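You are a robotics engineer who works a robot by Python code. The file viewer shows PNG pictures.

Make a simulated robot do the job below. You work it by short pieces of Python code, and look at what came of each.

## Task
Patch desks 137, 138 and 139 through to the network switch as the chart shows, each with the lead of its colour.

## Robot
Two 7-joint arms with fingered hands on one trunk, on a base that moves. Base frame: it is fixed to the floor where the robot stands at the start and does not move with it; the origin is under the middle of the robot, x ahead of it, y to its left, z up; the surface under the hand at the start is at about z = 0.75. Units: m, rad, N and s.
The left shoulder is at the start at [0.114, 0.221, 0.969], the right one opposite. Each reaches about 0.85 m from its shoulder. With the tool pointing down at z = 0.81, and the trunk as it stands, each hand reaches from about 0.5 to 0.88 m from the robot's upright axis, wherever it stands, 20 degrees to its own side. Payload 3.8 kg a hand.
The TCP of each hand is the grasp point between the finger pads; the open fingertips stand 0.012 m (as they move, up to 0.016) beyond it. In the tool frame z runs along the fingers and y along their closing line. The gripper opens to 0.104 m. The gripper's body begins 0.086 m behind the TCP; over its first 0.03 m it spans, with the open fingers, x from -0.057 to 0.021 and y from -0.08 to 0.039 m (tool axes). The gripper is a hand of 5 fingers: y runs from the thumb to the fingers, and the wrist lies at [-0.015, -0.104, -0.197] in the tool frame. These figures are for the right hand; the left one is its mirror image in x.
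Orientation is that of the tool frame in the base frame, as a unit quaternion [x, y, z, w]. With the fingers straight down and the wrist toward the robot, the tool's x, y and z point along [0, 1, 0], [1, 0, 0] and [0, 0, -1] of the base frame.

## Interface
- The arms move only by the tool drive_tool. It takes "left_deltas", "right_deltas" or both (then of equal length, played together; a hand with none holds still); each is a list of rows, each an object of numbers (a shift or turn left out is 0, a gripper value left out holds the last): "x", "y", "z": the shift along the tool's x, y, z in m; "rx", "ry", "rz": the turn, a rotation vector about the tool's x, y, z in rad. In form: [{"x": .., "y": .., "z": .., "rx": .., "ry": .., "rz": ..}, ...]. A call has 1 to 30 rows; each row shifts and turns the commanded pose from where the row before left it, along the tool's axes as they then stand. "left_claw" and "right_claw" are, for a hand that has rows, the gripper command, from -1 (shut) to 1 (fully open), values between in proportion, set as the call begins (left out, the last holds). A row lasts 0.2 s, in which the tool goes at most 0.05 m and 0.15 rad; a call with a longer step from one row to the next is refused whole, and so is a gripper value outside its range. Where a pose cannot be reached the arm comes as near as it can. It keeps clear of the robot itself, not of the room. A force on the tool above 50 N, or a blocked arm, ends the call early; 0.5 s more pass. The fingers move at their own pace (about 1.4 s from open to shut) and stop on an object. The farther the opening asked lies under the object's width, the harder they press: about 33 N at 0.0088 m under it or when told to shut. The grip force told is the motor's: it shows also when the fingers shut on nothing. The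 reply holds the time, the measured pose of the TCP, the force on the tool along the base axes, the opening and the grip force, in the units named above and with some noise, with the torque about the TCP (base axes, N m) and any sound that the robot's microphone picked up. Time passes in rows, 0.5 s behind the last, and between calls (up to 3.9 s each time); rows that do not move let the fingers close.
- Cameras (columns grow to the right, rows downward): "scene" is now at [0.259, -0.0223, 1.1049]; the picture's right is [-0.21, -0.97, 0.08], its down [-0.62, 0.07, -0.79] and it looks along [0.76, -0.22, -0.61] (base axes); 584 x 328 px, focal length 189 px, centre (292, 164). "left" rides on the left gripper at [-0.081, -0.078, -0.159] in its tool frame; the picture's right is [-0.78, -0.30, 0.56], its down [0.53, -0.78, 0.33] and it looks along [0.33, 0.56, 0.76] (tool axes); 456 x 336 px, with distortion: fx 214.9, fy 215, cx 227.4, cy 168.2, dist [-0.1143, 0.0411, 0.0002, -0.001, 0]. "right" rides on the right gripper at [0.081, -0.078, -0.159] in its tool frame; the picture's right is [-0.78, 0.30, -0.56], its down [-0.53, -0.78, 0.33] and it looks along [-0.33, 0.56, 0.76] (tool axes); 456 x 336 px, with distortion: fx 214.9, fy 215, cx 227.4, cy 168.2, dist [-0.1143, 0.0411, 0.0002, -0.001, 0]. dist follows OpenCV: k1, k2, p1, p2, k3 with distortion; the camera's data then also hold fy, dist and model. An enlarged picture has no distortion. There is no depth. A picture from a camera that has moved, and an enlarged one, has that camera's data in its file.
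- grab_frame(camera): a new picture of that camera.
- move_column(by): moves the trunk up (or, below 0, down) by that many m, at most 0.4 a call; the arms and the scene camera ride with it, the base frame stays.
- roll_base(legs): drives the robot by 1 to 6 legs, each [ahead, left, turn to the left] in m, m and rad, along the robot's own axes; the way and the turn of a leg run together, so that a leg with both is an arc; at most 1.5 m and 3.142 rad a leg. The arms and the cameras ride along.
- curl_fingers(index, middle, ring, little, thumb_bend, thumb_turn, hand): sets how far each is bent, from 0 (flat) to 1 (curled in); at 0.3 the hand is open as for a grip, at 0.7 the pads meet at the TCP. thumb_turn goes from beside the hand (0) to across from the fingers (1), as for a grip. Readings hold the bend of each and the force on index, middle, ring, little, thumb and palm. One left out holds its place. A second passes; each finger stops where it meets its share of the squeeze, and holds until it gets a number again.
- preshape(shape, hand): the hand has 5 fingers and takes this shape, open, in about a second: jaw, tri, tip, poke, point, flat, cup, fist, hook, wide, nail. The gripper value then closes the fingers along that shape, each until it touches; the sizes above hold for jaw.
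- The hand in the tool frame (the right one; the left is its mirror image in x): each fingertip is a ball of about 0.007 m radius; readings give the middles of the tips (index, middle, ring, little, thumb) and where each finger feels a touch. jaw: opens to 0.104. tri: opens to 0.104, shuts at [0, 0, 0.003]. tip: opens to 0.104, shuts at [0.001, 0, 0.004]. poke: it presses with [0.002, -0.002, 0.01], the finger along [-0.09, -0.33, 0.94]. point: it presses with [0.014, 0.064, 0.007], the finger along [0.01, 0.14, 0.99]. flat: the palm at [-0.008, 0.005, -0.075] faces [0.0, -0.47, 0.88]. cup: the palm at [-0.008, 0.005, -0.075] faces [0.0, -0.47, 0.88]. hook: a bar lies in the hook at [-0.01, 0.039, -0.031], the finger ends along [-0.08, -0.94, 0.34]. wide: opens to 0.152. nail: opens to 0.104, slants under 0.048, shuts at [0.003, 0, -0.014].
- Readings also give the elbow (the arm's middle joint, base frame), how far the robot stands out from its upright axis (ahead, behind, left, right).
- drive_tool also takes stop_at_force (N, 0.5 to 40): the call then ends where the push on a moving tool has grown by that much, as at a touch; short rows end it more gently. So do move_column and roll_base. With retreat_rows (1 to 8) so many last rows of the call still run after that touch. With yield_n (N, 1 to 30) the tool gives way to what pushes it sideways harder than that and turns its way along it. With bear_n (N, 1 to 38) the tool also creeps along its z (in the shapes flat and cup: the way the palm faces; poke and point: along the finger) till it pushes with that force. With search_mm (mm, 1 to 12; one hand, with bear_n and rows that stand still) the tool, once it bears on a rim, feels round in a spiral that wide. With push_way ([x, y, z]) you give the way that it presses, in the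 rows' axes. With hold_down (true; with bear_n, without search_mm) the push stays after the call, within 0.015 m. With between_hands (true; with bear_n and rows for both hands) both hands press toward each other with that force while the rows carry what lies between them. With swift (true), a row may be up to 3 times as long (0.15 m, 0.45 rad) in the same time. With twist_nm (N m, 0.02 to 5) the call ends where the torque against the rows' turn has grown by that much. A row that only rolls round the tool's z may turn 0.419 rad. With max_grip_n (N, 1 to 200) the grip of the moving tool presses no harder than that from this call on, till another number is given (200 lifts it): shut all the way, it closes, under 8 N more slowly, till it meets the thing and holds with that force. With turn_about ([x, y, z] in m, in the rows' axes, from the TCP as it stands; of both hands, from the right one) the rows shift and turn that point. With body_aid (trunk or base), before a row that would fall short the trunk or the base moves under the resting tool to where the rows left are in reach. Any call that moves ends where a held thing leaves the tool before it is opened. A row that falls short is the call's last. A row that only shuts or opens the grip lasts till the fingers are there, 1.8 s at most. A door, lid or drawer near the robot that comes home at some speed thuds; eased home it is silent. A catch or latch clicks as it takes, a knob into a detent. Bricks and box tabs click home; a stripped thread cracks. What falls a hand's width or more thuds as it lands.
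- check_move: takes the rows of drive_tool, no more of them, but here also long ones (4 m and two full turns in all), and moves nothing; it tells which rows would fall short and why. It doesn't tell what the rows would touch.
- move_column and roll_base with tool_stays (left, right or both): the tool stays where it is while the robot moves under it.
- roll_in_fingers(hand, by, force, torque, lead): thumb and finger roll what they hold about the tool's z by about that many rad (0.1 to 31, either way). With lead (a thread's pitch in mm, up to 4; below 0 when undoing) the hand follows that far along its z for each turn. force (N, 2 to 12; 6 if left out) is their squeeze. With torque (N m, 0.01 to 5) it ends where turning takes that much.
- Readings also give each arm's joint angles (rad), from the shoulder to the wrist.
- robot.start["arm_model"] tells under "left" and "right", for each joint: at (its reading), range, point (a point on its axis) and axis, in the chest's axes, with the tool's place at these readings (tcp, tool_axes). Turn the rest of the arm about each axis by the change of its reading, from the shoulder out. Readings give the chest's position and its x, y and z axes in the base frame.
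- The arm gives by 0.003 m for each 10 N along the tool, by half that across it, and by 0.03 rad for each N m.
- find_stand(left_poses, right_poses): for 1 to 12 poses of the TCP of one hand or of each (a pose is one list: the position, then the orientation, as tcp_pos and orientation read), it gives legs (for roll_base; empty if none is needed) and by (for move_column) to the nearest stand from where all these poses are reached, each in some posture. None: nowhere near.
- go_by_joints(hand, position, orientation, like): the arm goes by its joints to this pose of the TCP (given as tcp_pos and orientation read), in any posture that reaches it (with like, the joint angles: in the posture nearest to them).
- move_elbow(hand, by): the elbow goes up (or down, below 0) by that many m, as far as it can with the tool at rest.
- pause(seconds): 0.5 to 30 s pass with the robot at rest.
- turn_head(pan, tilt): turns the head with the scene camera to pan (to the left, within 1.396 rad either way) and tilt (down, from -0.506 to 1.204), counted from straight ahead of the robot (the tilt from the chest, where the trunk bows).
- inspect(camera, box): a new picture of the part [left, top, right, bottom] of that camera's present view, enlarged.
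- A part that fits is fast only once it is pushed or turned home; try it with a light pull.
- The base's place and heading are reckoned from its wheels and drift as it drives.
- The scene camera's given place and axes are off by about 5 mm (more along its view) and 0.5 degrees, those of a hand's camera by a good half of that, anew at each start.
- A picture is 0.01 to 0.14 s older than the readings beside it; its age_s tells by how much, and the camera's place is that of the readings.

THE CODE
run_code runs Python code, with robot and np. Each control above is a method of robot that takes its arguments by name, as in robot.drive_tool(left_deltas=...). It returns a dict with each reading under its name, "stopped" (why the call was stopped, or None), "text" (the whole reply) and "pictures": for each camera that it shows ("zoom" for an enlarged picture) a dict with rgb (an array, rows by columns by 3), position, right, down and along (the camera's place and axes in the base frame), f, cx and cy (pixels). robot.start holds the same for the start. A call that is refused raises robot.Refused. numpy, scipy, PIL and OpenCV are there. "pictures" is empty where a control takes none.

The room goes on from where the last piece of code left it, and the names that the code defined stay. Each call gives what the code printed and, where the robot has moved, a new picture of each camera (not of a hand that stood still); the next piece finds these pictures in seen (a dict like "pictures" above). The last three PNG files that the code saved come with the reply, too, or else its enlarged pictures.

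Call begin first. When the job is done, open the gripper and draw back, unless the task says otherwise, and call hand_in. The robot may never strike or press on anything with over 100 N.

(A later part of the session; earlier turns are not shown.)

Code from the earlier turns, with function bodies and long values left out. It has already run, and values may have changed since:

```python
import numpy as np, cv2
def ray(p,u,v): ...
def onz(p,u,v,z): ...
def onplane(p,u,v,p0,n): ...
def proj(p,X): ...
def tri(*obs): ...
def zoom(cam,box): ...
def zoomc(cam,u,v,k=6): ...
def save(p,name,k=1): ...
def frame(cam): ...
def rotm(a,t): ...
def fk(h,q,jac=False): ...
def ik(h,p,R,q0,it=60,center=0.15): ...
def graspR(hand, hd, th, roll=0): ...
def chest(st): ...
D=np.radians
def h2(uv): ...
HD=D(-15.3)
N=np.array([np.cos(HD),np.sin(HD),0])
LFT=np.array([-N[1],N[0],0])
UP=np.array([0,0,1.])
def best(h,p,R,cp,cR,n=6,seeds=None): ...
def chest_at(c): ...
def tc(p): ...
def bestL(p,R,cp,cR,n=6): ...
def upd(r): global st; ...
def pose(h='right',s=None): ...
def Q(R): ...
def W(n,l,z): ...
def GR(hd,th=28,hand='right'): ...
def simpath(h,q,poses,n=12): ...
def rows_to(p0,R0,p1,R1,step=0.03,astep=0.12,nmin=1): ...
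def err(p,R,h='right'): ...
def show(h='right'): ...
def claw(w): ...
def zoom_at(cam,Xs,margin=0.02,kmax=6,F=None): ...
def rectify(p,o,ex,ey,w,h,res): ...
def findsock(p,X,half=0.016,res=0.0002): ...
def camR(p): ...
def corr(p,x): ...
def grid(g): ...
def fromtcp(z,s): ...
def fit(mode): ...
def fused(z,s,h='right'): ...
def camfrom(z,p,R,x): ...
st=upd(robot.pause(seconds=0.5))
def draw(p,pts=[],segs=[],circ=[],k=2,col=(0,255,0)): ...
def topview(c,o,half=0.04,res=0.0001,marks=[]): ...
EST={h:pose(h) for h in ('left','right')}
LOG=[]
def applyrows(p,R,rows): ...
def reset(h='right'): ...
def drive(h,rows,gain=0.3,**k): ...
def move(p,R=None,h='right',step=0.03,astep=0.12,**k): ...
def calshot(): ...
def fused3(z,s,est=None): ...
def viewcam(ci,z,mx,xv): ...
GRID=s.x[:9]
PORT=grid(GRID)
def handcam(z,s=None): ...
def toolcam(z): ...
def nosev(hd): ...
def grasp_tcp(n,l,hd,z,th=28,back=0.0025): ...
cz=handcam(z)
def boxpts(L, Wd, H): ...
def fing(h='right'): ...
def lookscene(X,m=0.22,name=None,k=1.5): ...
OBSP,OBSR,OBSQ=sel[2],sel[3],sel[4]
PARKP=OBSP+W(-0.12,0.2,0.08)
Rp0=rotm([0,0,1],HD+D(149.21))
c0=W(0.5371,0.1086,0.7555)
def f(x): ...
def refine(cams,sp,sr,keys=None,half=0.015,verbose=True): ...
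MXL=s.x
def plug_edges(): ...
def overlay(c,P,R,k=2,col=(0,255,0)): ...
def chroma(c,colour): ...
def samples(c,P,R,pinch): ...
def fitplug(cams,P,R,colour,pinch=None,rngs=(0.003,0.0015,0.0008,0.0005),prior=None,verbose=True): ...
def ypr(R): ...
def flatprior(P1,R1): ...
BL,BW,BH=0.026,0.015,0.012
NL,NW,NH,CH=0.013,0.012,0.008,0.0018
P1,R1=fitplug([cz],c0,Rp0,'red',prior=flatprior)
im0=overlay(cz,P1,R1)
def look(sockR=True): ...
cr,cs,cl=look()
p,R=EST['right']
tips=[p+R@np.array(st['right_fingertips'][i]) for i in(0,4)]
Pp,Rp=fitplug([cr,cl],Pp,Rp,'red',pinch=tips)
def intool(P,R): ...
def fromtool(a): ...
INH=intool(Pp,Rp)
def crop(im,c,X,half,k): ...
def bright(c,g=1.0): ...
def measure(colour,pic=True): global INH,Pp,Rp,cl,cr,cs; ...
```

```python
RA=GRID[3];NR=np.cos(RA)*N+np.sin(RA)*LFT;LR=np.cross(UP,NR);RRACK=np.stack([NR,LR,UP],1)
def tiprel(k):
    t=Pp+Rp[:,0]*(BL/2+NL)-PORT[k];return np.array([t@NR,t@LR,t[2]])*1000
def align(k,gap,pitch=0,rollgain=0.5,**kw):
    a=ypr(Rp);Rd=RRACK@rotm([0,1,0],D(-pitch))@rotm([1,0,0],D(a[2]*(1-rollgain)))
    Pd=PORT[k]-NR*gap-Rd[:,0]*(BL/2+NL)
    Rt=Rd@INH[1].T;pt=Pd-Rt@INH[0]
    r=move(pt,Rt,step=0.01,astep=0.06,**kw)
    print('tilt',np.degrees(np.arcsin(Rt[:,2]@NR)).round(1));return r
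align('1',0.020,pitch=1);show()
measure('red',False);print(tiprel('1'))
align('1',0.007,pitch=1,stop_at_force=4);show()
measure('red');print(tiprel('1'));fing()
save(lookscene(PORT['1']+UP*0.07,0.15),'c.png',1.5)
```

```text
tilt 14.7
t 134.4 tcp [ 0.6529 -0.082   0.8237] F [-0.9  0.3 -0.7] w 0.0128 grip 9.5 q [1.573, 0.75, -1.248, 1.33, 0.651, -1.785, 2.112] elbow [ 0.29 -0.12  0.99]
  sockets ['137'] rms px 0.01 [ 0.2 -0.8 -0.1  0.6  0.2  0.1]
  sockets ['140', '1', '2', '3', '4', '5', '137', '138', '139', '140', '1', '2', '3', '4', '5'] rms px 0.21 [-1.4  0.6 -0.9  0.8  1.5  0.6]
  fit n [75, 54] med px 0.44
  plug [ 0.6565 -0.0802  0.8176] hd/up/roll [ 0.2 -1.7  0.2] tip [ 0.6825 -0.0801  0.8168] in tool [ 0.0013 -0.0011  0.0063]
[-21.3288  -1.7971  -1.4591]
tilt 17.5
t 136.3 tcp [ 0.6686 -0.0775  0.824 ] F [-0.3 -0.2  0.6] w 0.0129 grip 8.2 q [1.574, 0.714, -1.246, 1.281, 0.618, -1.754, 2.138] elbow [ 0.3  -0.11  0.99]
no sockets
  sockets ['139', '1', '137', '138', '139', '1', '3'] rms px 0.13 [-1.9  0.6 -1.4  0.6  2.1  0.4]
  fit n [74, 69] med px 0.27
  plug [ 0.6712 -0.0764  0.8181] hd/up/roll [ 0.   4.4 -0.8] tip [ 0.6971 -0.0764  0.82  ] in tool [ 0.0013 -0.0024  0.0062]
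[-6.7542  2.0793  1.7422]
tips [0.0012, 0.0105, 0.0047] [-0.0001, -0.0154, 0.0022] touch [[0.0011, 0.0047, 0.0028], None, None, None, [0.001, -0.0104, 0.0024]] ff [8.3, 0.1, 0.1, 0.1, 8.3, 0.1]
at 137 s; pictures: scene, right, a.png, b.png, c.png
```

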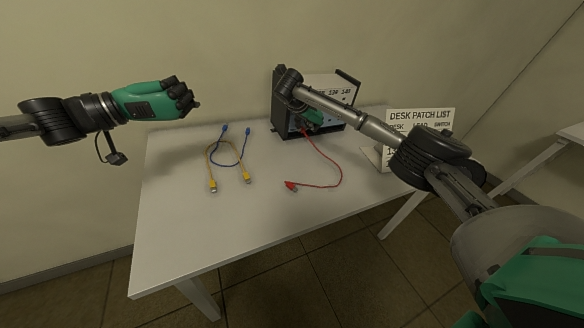

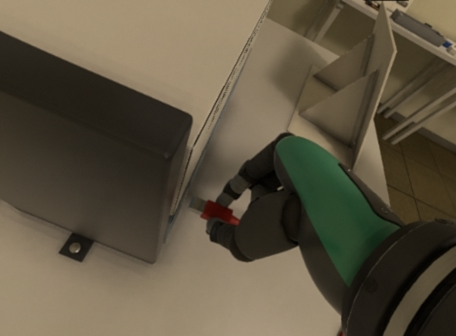

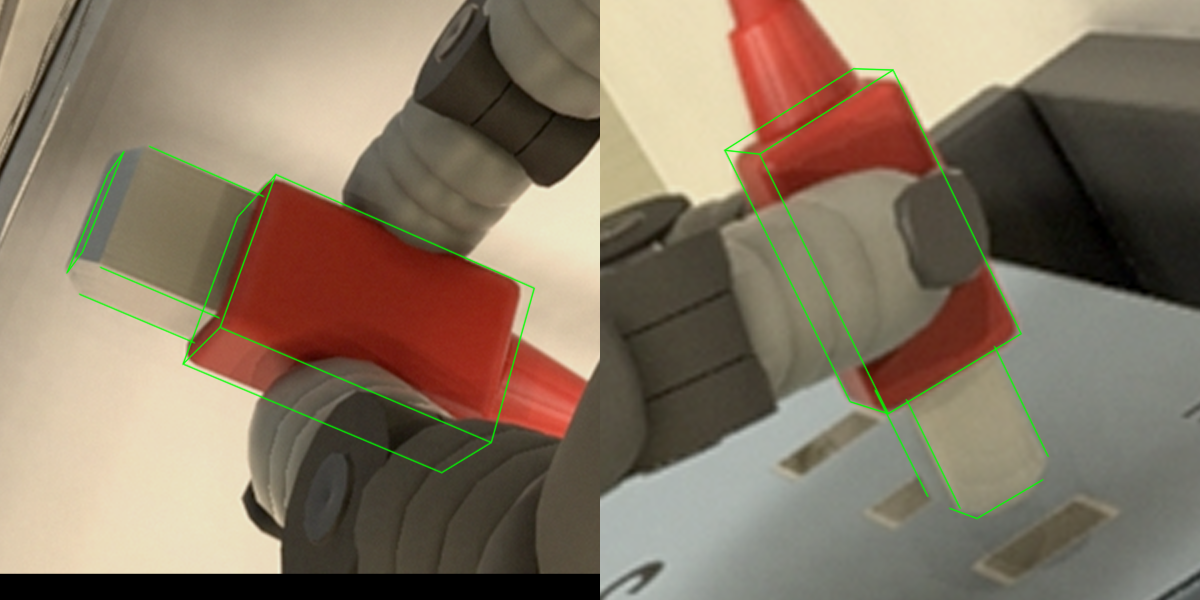

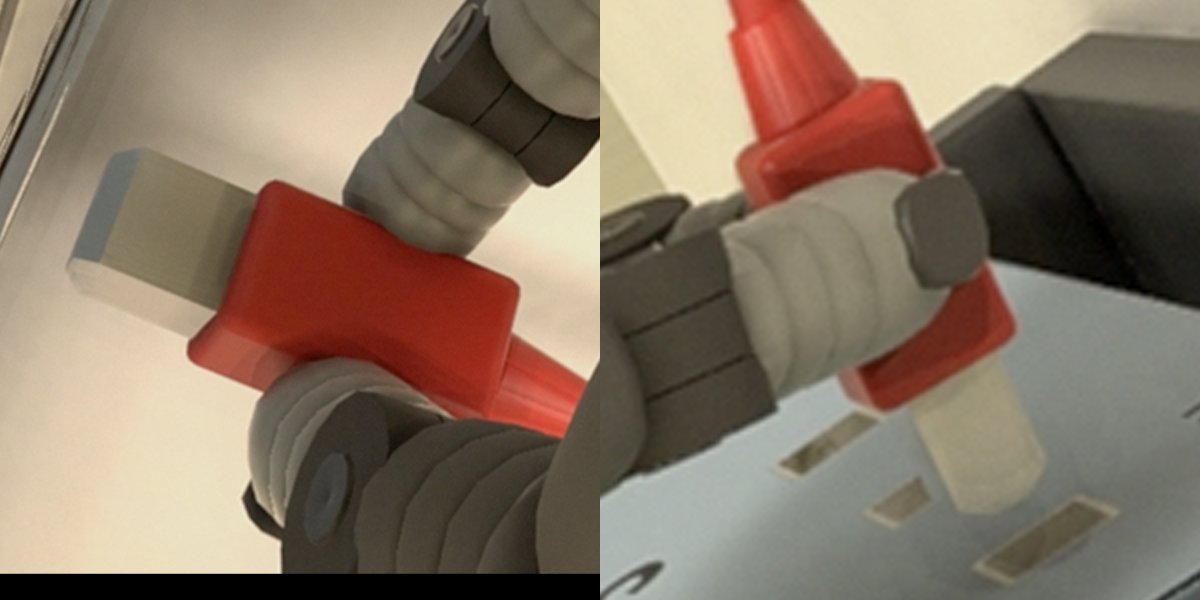

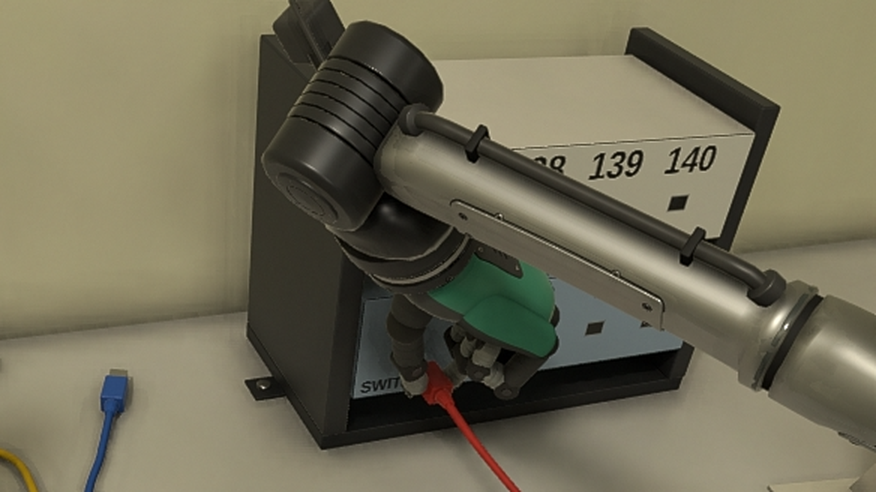

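```python
BL=0.0252;PE=plug_edges()
def look():
    upd(robot.pause(seconds=0.5))
    p,R=EST['right'];ctr=p+R@np.array([0.008,0,0.006])
    F=frame('right');zr=zoom_at('right',[ctr],0.03,F=F);cr=handcam(zr);cs=None
    if (PORT['3']-cr['position'])@NR>0.055:
        vis=[PORT[k] for k in PORT if 5<proj(F,PORT[k])[0]<451 and 5<proj(F,PORT[k])[1]<331]
        vis.sort(key=lambda X:np.linalg.norm(X-ctr))
        cs=handcam(zoom_at('right',vis[:6],0.015,F=F))
        x=refine([cs],0.0007,0.002,half=0.018);cr=corr(cr,x);cs=corr(cs,x)
    F=frame('left');zl=corr(zoom_at('left',[ctr+0.01*N],0.035,F=F),MXL);zl2=corr(zoom_at('left',list(PORT.values()),0.015,F=F),MXL)
    x=refine([zl,zl2],0.001,0.003,half=0.022);zl=corr(zl,x)
    return cr,cs,zl
align('1',0.003,pitch=1.5,rollgain=0,stop_at_force=4);show()
measure('red');print(tiprel('1'))
```

```text
tilt 14.6
t 137.9 tcp [ 0.6727 -0.0796  0.8212] F [-0.1 -0.4  0.2] w 0.0128 grip 8.6 q [1.593, 0.667, -1.246, 1.19, 0.634, -1.766, 2.091] elbow [ 0.31 -0.1   0.99]
  sockets ['138', '138'] rms px 0.03 [-0.1  0.   0.  -0.1 -0.3 -0. ]
  fit n [58, 68] med px 0.34
  plug [ 0.6752 -0.0781  0.8172] hd/up/roll [-2.4  1.4 -0.6] tip [ 0.7007 -0.0792  0.8178] in tool [ 0.0012 -0.0022  0.006 ]
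[-3.093  -0.6972 -0.4939]
at 138 s; pictures: scene, right, a.png, b.png
```

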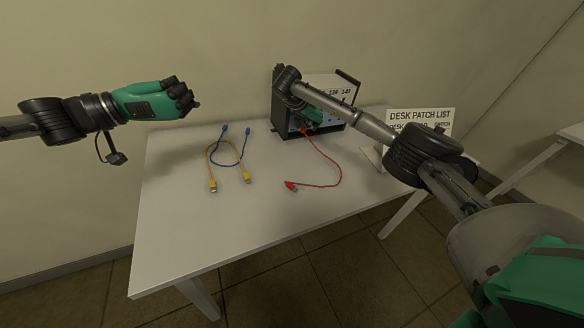

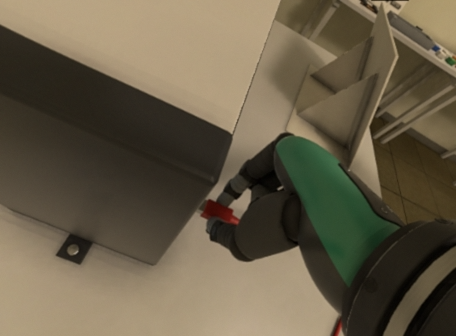

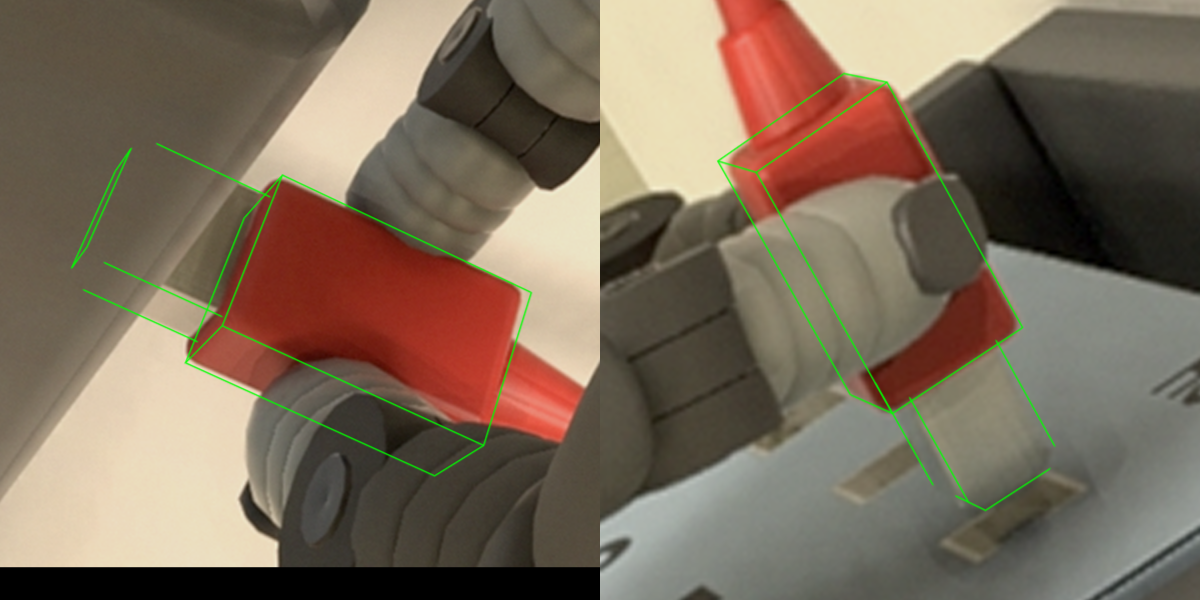

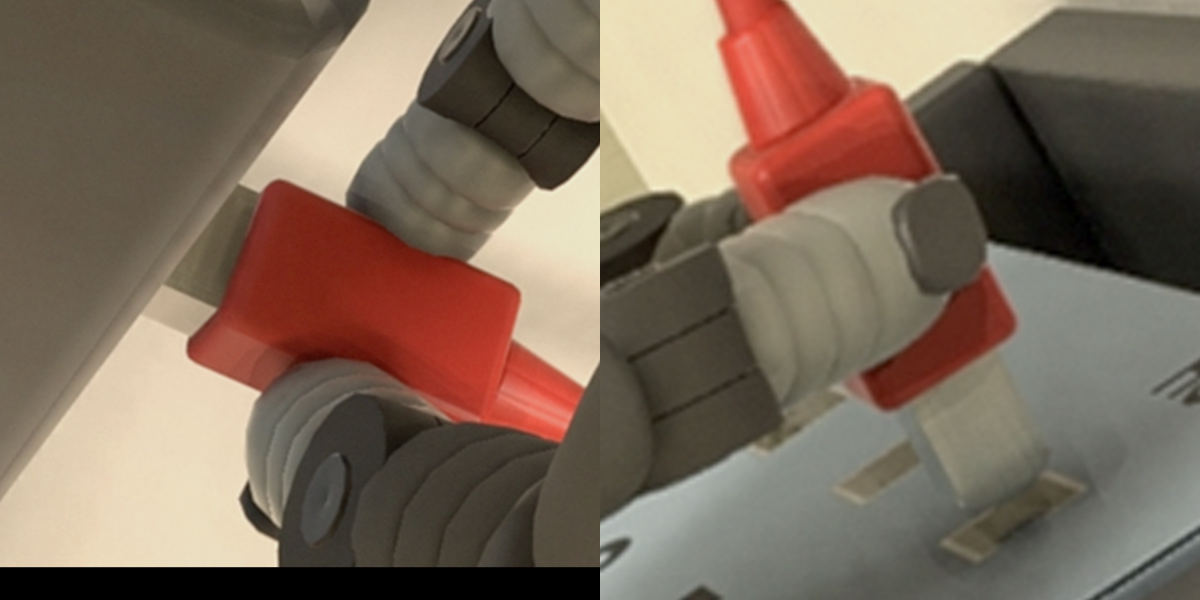

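```python
def side(name='a.png',X=None,k=2):
    X=X if X is not None else pose()[0]+0.015*NR
    z=zoom_at('left',[X],0.035);c=corr(z,MXL)
    im=rectify(c,X,-NR*-1,-UP,900,600,0.0001)
    save(im,name);return z
def push(d,F,step=0.001):
    p0=EST['right'][0];r=move(p0+NR*d,step=step,stop_at_force=F);show();fing()
    print([l for l in r['text'].split('\n') if 'sound' in l.lower() or 'click' in l.lower() or 'heard' in l.lower()]);return r
r=push(0.009,4)
z=side()
```

```text
STOPPED: stopped in row 9 (right hand): the force on the tool changed by as much as was asked; the commanded pose now lies on the row's line, as far along as the tool got
t 141.1 tcp [ 0.6805 -0.0798  0.8232] F [-2.9  0.1  0.4] w 0.0101 grip 20.4 q [1.602, 0.639, -1.246, 1.136, 0.625, -1.749, 2.07] elbow [ 0.31 -0.09  0.99]
tips [0.0008, 0.0112, 0.0046] [0.0002, -0.0126, 0.0015] touch [[0.0008, 0.0072, 0.0043], None, None, None, [0.0002, -0.0074, 0.0015]] ff [18.0, 0.0, 0.0, 0.0, 18.4, 0.1]
[]
at 141 s; pictures: scene, right, a.png
```

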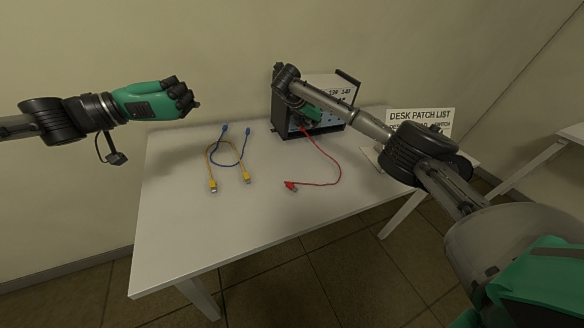

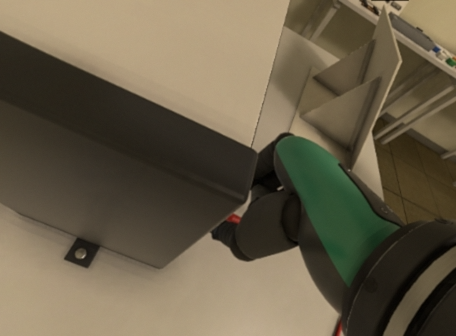

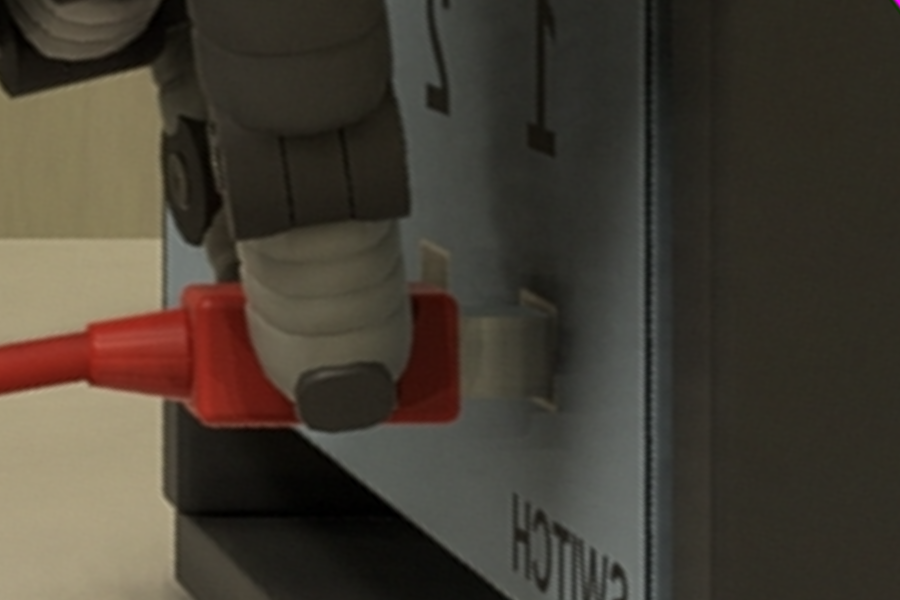

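```python
r=push(0.011,10);print(r['text'][-400:])
z=side()
```

```text
STOPPED: stopped in row 11 (right hand): the force on the tool changed by as much as was asked; the commanded pose now lies on the row's line, as far along as the tool got
t 143.9 tcp [ 0.6858 -0.0801  0.8232] F [-6.4  0.1  1. ] w 0.01 grip 19.9 q [1.611, 0.609, -1.246, 1.084, 0.618, -1.74, 2.053] elbow [ 0.32 -0.09  0.99]
tips [0.0012, 0.0099, 0.0045] [0.0002, -0.0126, 0.0015] touch [[0.0012, 0.0068, 0.0046], None, None, None, [0.0012, -0.0079, 0.002]] ff [18.3, 0.1, 0.0, 0.1, 18.8, 0.0]
[]
 heading: [0.0536, 0.2789, -0.26]
stands out: [0.714, 0.331, 0.436, 0.438]
chest position: [0.1012, 0.2637, 1.0532]
chest axes: [[0.9299, -0.2516, -0.2684], [0.2612, 0.9653, 0.0], [0.2591, -0.0701, 0.9633]]
head pan, tilt: [-0.45, 0.501]
stopped in row 11 (right hand): the force on the tool changed by as much as was asked; the commanded pose now lies on the row's line, as far along as the tool got
at 144 s; pictures: scene, right, a.png
```

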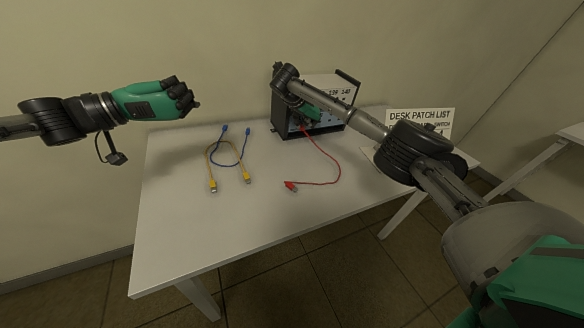

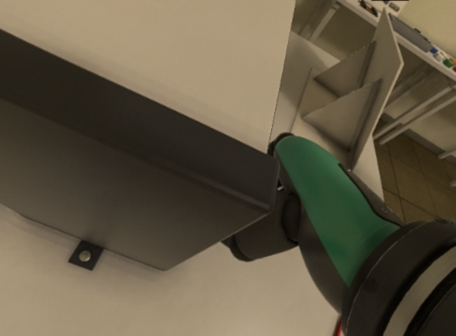

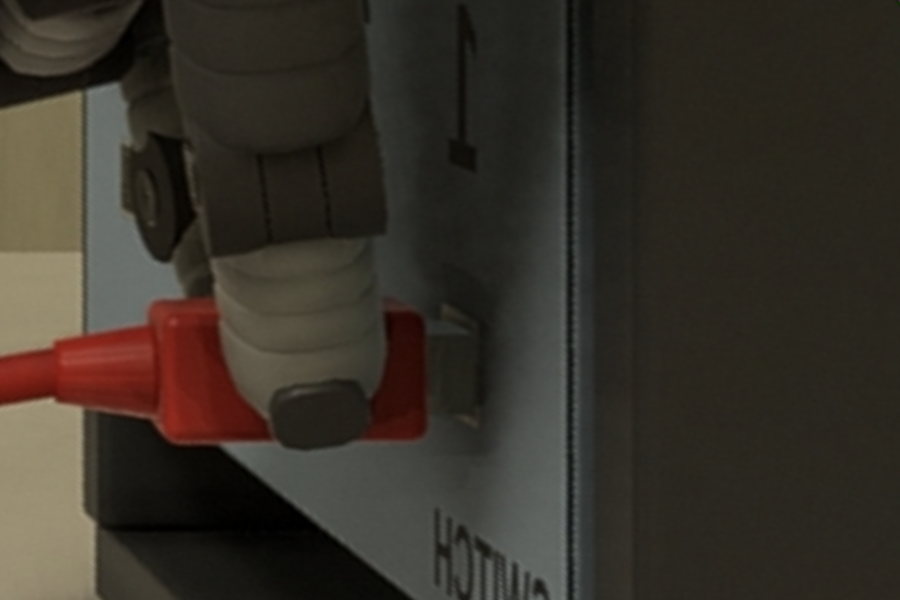

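```python
r=push(0.009,14);print(r['text'][-300:])
z=side()
F=frame('left');zz=zoom_at('left',[pose()[0],pose()[0]+UP*0.2],0.03,F=F);save(rectify(corr(zz,MXL),pose()[0]+UP*0.1,-NR,-UP,600,800,0.00035),'b.png')
```

```text
t 146.0 tcp [ 0.6919 -0.081   0.8249] F [-12.6   0.6   1.4] w 0.01 grip 19.3 q [1.618, 0.581, -1.248, 1.03, 0.607, -1.721, 2.032] elbow [ 0.32 -0.07  0.99]
tips [0.0012, 0.0099, 0.0045] [-0.0061, -0.0134, 0.0007] touch [[0.0002, 0.0062, 0.0045], None, None, None, [-0.005, -0.0078, 0.0012]] ff [17.4, 0.0, 0.0, 0.0, 19.0, 0.1]
[]
.967]
trunk travel left (down, up): [-0.133, 0.323]
robot x, y, heading: [0.0536, 0.2789, -0.262]
stands out: [0.72, 0.331, 0.436, 0.43]
chest position: [0.1007, 0.2638, 1.0526]
chest axes: [[0.93, -0.252, -0.2676], [0.2615, 0.9652, -0.0001], [0.2583, -0.0698, 0.9635]]
head pan, tilt: [-0.45, 0.501]
at 146 s; pictures: scene, right, a.png, b.png
```

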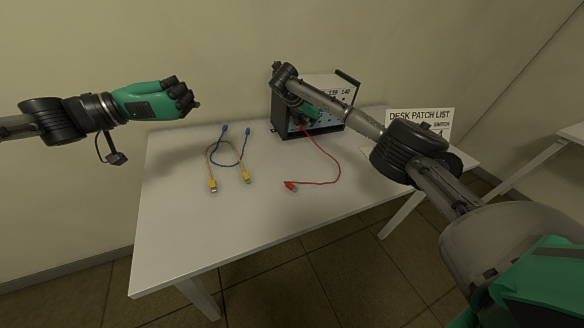

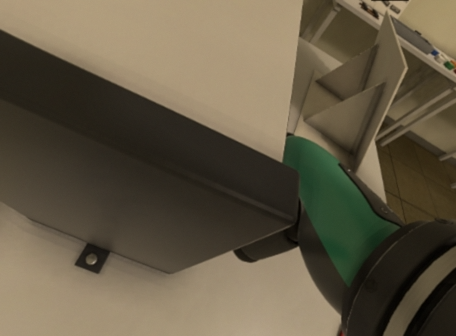

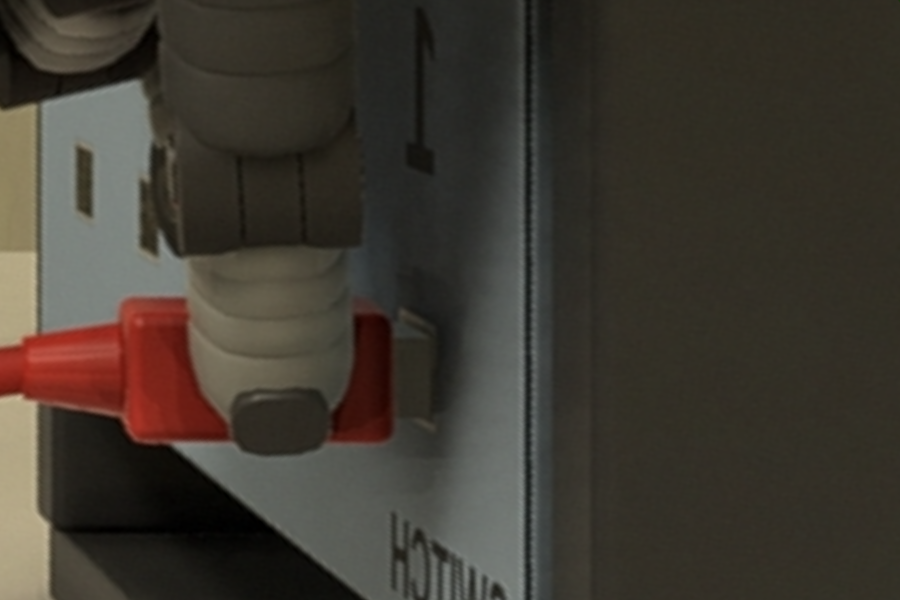

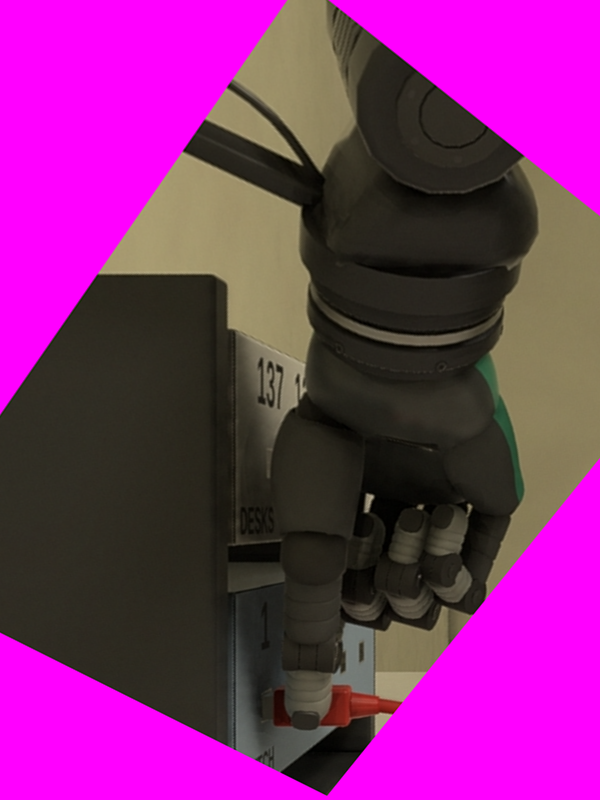

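```python
print([k for k in r.keys()])
r=push(0.004,7);print(r['text'][-200:])
z=side()
```

```text
['stopped', 'text', 'time', 'left_tcp_pos', 'left_orientation', 'left_wrist_force', 'left_moment', 'left_width', 'left_gripper_force', 'left_shape', 'left_bend', 'left_finger forces', 'left_fingertips', 'left_joint angles', 'left_elbow', 'right_tcp_pos', 'right_orientation', 'right_wrist_force', 'right_moment', 'right_width', 'right_gripper_force', 'right_shape', 'right_bend', 'right_finger forces', 'right_fingertips', 'right_touch', 'right_joint angles', 'right_elbow', "right joints allow a turn about the tool's z of", 'trunk travel left (down, up)', 'robot x, y, heading', 'stands out', 'chest position', 'chest axes', 'head pan, tilt', 'pictures']
t 147.3 tcp [ 0.6962 -0.0813  0.8233] F [-16.4   0.7   2.1] w 0.0101 grip 19.8 q [1.623, 0.565, -1.248, 0.997, 0.604, -1.71, 2.021] elbow [ 0.33 -0.07  0.99]
tips [0.0012, 0.0099, 0.0045] [-0.0045, -0.0133, 0.001] touch [[0.0009, 0.0063, 0.0034], None, None, None, [-0.0046, -0.009, 0.0022]] ff [17.0, 0.1, 0.0, 0.0, 20.4, 0.0]
['heard: snap']
, 0.331, 0.436, 0.425]
chest position: [0.1002, 0.2641, 1.0527]
chest axes: [[0.9301, -0.2521, -0.2672], [0.2615, 0.9652, -0.0003], [0.258, -0.0696, 0.9636]]
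head pan, tilt: [-0.45, 0.501]
heard: snap
at 147 s; pictures: scene, a.png
```

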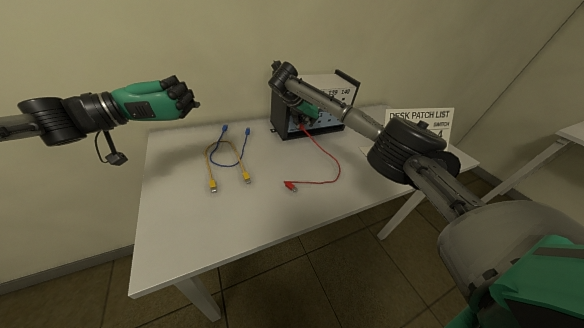

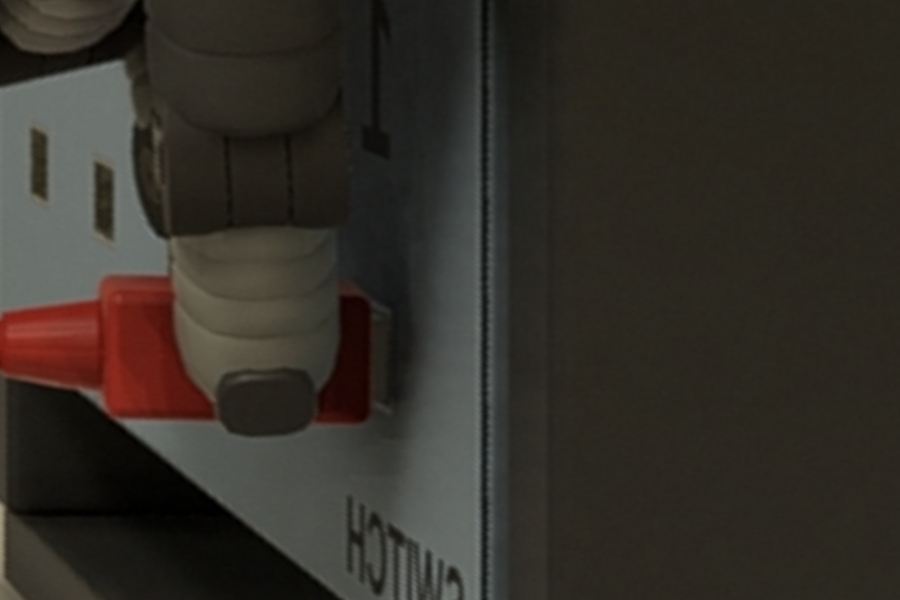

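```python
def Fn(): return float(np.array(st['right_wrist_force'])@NR)
def heard(r): return [l for l in r['text'].split('\n') if l.startswith('heard')]
def sideim(X,half=0.025):
    z=zoom_at('left',[X],0.035);return rectify(bright(corr(z,MXL)),X,-NR,-UP,600,400,0.0001)
XS=PORT['1']-0.015*NR
ims=[sideim(XS)]
for i in range(9):
    d=0.003 if Fn()<-7 else 0.0015
    p0,R0=EST['right'];r=drive('right',rows_to(p0,R0,p0-NR*d,R0,0.002)+[{}]*3)
    print(round(Fn(),1),tc(pose()[0]),st['right_fingertips'][4],st['right_gripper_force'],heard(r))
    if Fn()>2.5:break
ims.append(sideim(XS));save(np.hstack(ims),'a.png')
```

```text
-14.2 [ 0.693  -0.0816  0.8226] [-0.0042, -0.0125, 0.0023] 19.7 []
-7.5 [ 0.6919 -0.0817  0.8247] [-0.0031, -0.0127, 0.0017] 19.7 []
-1.2 [ 0.6911 -0.0797  0.8231] [-0.0005, -0.0137, 0.0019] 19.8 []
1.0 [ 0.6907 -0.0796  0.823 ] [-0.0005, -0.0137, 0.0019] 20.5 []
4.7 [ 0.6895 -0.0812  0.8225] [-0.0005, -0.0137, 0.0019] 19.8 []
at 153 s; pictures: scene, right, a.png
```

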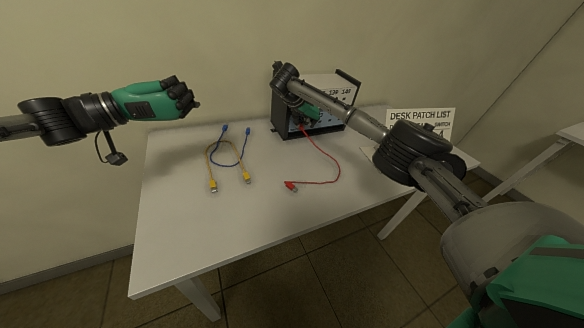

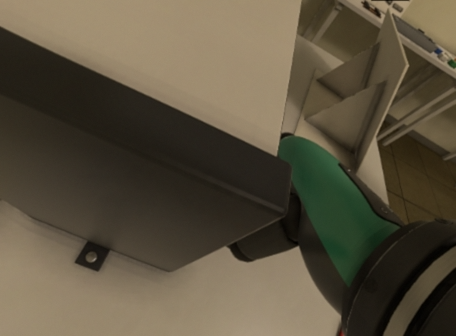

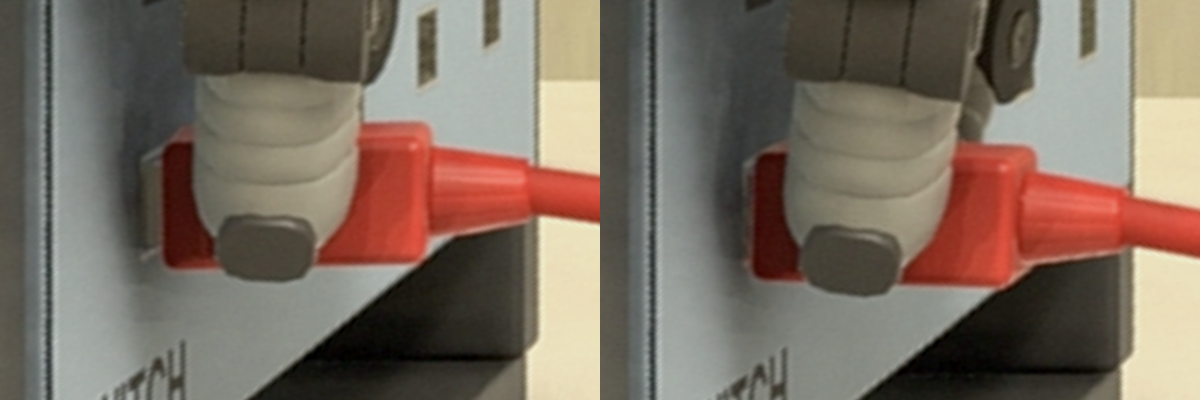

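```python
p0,R0=EST['right'];r=drive('right',rows_to(p0,R0,p0+NR*0.003,R0,0.002)+[{}]*3);print(Fn())
r=drive('right',[{}]*5,claw=claw(0.028));show();reset()
p0,R0=EST['right']
r=move(p0+UP*0.025-NR*0.012,step=0.008);show()
r=move(W(0.60,-0.06,0.92),GR(10,28));show()
save(sideim(XS),'a.png',1.5)
save(lookscene(W(0.57,0.02,0.8),0.2),'b.png',2)
```

```text
-0.6703553403254647
t 155.9 tcp [ 0.6913 -0.081   0.8221] F [ 0.1 -0.9  0.1] w 0.0302 grip 0.0 q [1.611, 0.592, -1.237, 1.049, 0.602, -1.724, 2.039] elbow [ 0.32 -0.07  0.99]
t 157.1 tcp [ 0.6794 -0.0813  0.8476] F [-0.5 -0.4  0.4] w 0.0302 grip 0.0 q [1.628, 0.637, -1.213, 1.143, 0.611, -1.794, 2.035] elbow [ 0.31 -0.09  1.  ]
t 158.3 tcp [ 0.5983 -0.0599  0.9212] F [-0.3 -0.3 -0.5] w 0.0302 grip 0.0 q [1.543, 1.056, -1.086, 1.887, 0.688, -1.787, 2.15] elbow [ 0.23 -0.18  1.01]
at 158 s; pictures: scene, right, a.png, b.png
```

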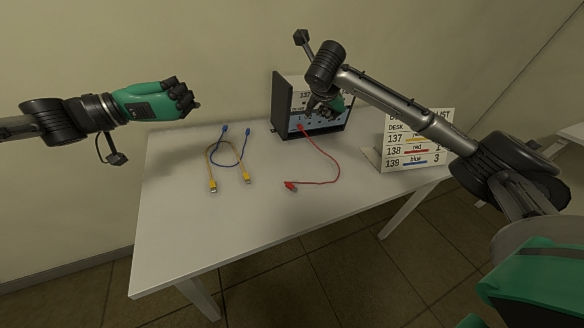

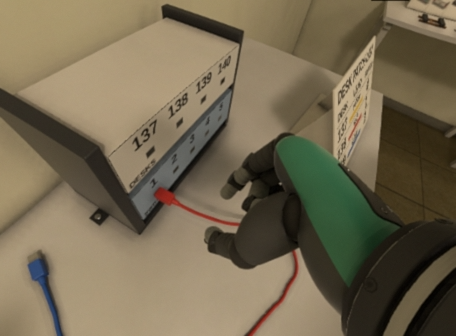

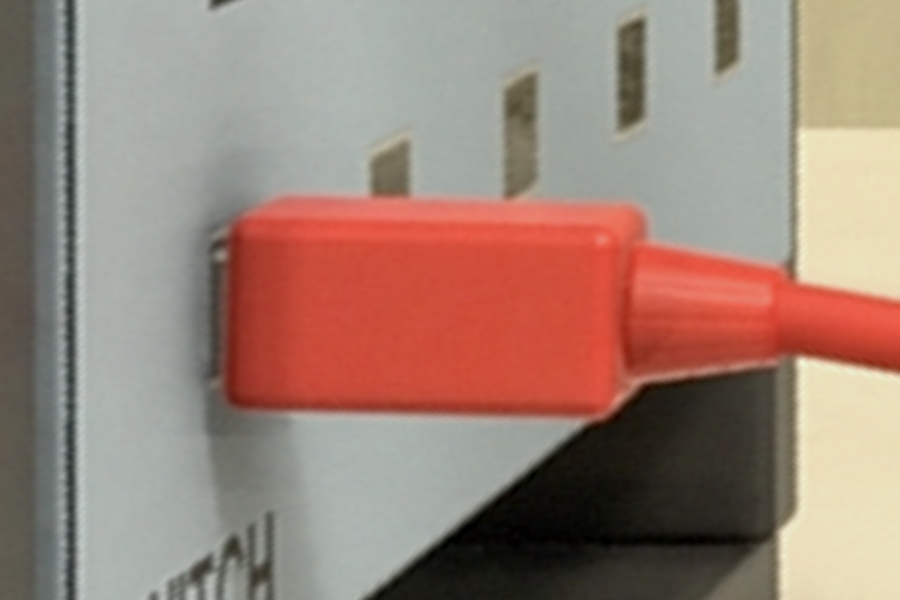

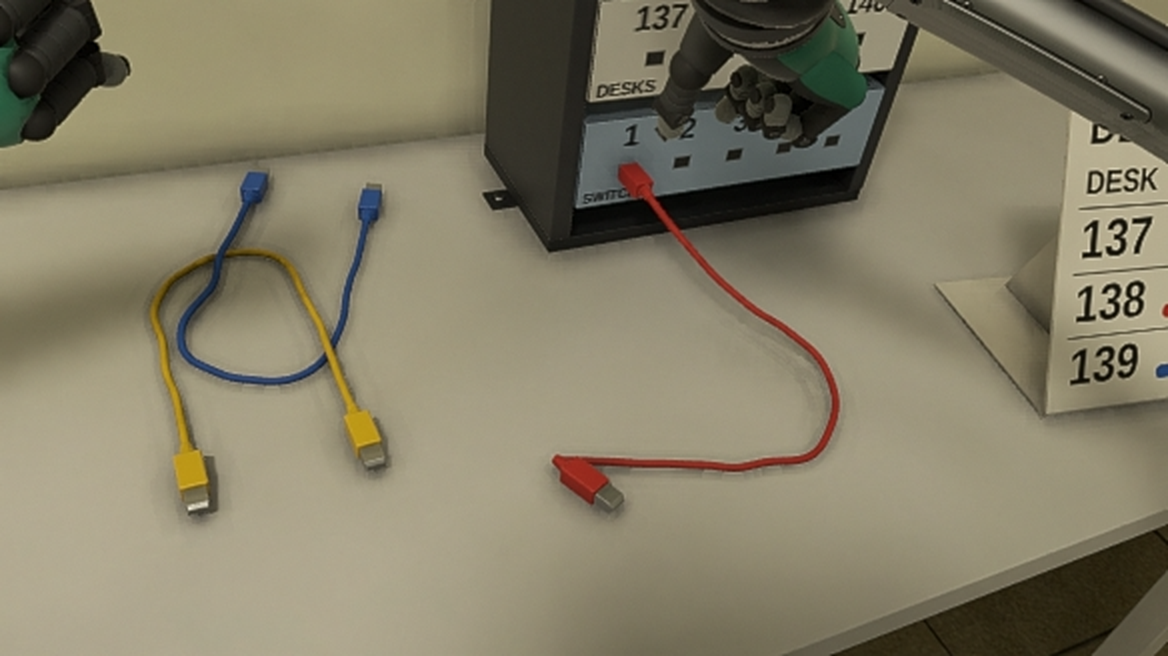

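```python
robot.pause(seconds=3)
r=move(W(0.50,0.06,0.86),GR(100,28));upd(robot.pause(seconds=1))
z=zoom_at('right',[W(0.49,0.035,0.756)],0.04);save(z,'a.png',2)
save(lookscene(W(0.49,0.03,0.756),0.05),'b.png',2)
```

```text
at 165 s; pictures: scene, right, a.png, b.png
```

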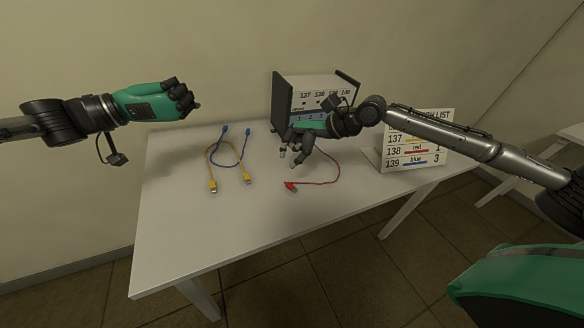

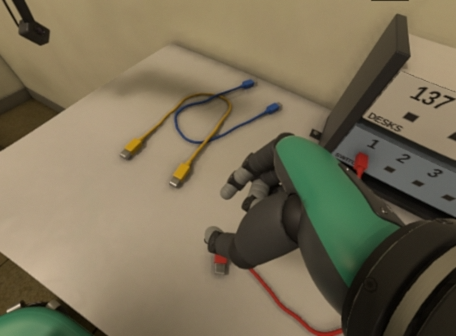

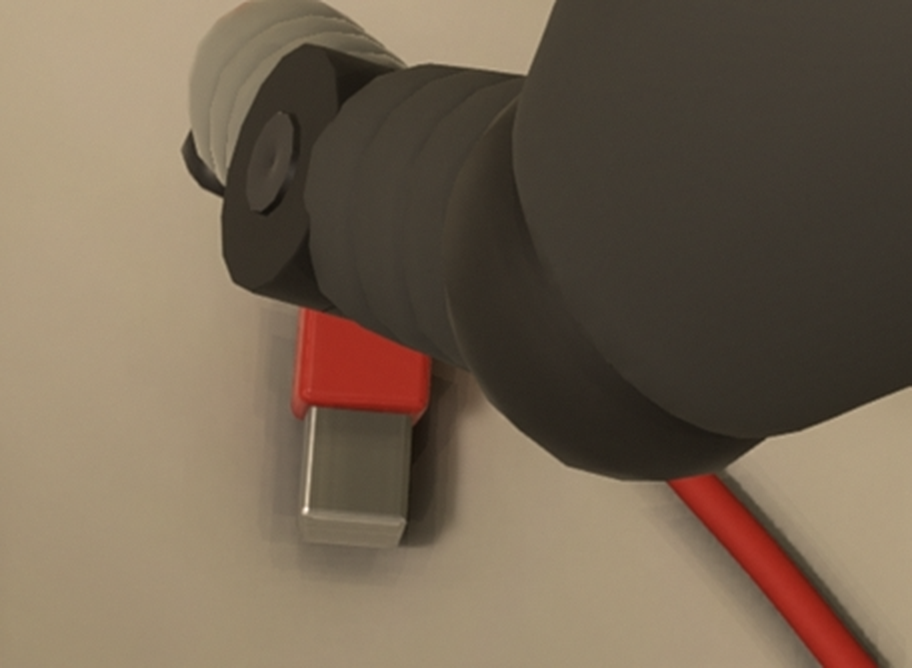

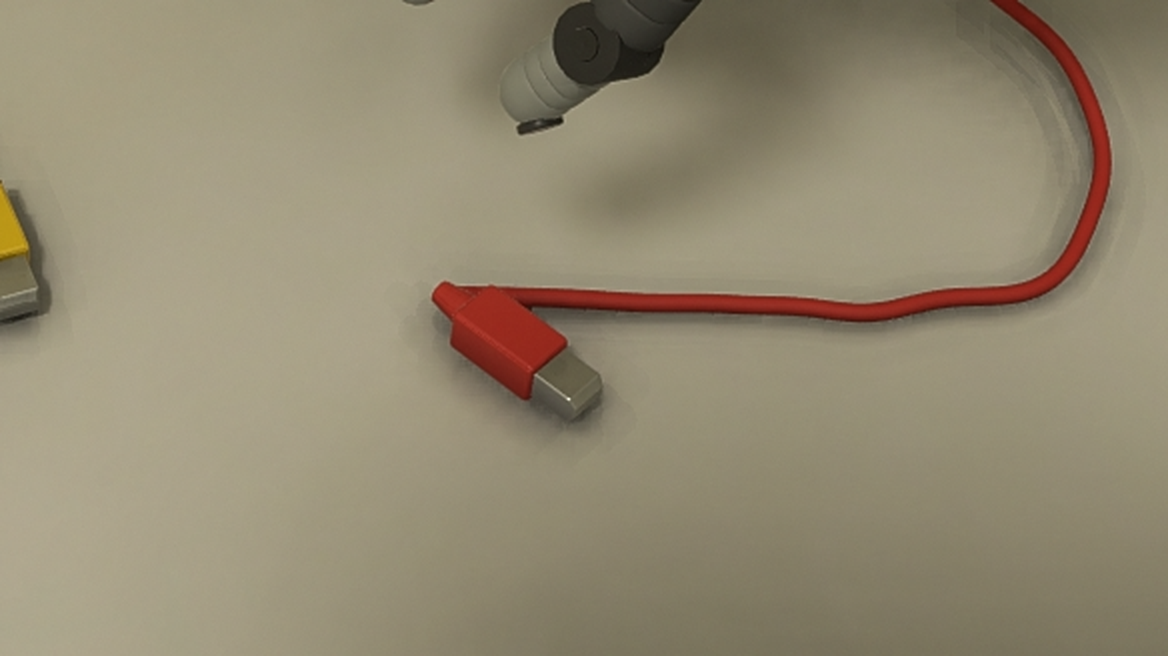

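```python
r=move(PARKP+W(-0.05,0.05,0),OBSR,h='left');show('left')
r=move(W(0.60,0.14,0.90),GR(130,10));upd(robot.pause(seconds=0.5));show()
F=frame('right');z=zoom_at('right',[W(0.84,0.17,0.756),W(0.79,0.09,0.756)],0.04,F=F)
save(topview(handcam(z),W(0.82,0.13,0.762),0.08,0.0002),'a.png')
cp,cR=chest(st)
for c in [0.06,0.0,-0.06]:
    pc,Rc=chest_at(c);Rb=rotm([0,0,1],-0.261);c2=Rb@pc+np.array([0.0535,0.279,0]);R2=Rb@Rc
    o=[]
    for th in [0,-20,-30,-40,-50]:
        p=W(0.838,0.168,0.762);R=GR(155,th)
        q,e,m,pts=ik('right',R2.T@(p-c2),R2.T@R,st['right_joint angles']);o.append((th,round(e,3),round(m,2),q[3].round(2)))
    print(c,o)
```

```text
t 167.9 tcp [0.5034 0.4799 1.0511] F [-0.2 -0.1  0.5] w 0.0 grip 0.1 q [-0.497, 1.634, 0.759, 1.944, 0.157, 0.935, -0.075] elbow [0.11 0.79 1.05]
t 170.1 tcp [0.6017 0.141  0.8998] F [-0.1 -0.4 -0.6] w 0.0302 grip 0.1 q [1.628, 0.812, -1.124, 1.517, 1.587, -1.213, 0.003] elbow [ 0.29 -0.13  1.01]
0.06 [(0, np.float64(0.171), np.float64(0.0), np.float64(0.03)), (-20, np.float64(0.102), np.float64(0.0), np.float64(0.03)), (-30, np.float64(0.067), np.float64(0.0), np.float64(0.03)), (-40, np.float64(0.026), np.float64(0.04), np.float64(0.08)), (-50, np.float64(0.0), np.float64(0.42), np.float64(0.45))]
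0.0 [(0, np.float64(0.125), np.float64(0.0), np.float64(0.03)), (-20, np.float64(0.047), np.float64(0.0), np.float64(0.03)), (-30, np.float64(0.002), np.float64(0.16), np.float64(0.19)), (-40, np.float64(0.0), np.float64(0.64), np.float64(0.73)), (-50, np.float64(0.0), np.float64(0.72), np.float64(0.94))]
-0.06 [(0, np.float64(0.091), np.float64(0.0), np.float64(0.03)), (-20, np.float64(0.01), np.float64(0.02), np.float64(0.05)), (-30, np.float64(0.0), np.float64(0.65), np.float64(0.73)), (-40, np.float64(0.0), np.float64(0.75), np.float64(0.99)), (-50, np.float64(0.0), np.float64(0.81), np.float64(1.16))]
at 170 s; pictures: scene, right, left, a.png
```

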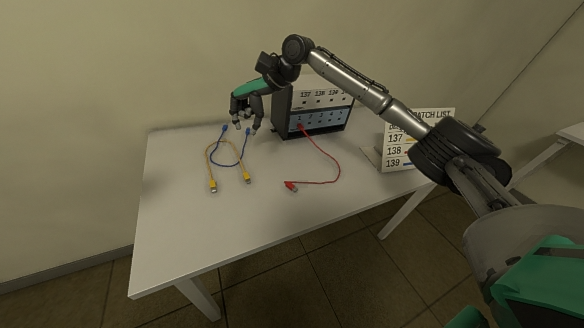

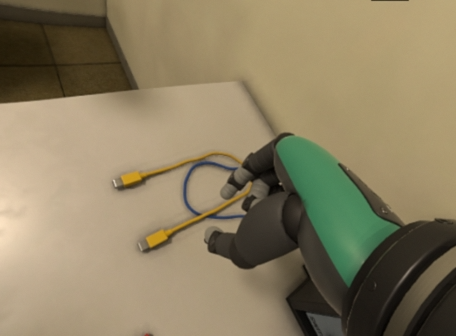

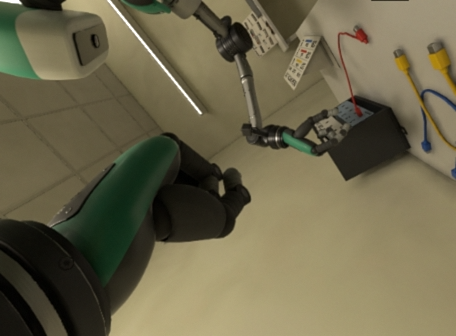

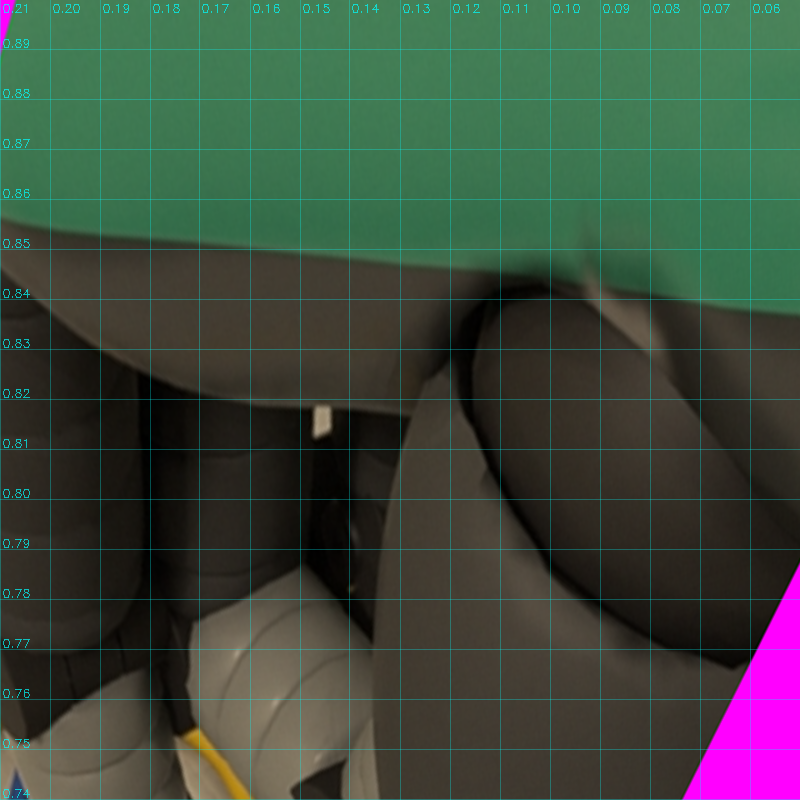

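```python
r=move(W(0.62,0.14,0.95),GR(145,-10))
r=upd(robot.move_column(by=-0.06));reset();reset('left');show();show('left')
r=move(W(0.80,0.17,0.82),GR(155,-40),step=0.025);upd(robot.pause(seconds=0.5));show();print(LOG[-1])
z=zoom_at('right',[W(0.835,0.168,0.756)],0.04);save(z,'a.png',2)
save(topview(handcam(z),W(0.835,0.168,0.762),0.04,0.0001),'b.png')
```

```text
t 172.5 tcp [0.6196 0.1386 0.893 ] F [-0.2  0.7  0.2] w 0.0302 grip 0.2 q [1.573, 0.644, -0.677, 1.651, 1.232, -1.557, -0.257] elbow [ 0.33 -0.1   0.9 ]
t 172.5 tcp [0.5045 0.4795 0.9943] F [0.2 1.  0.1] w 0.0 grip 0.1 q [0.136, 1.445, 0.38, 2.042, -0.082, 0.911, 0.178] elbow [0.12 0.79 0.93]
t 175.5 tcp [0.8005 0.1715 0.8171] F [ 0.5 -0.2 -0.5] w 0.0302 grip 0.0 q [1.609, 0.349, -0.878, 1.107, 0.885, -0.988, -0.813] elbow [ 0.37 -0.02  0.89]
(array([ 0.7075,  1.5659, -2.9   ]), array([-0.1631, -0.0919,  0.0335]))
at 176 s; pictures: scene, right, left, a.png, b.png
```

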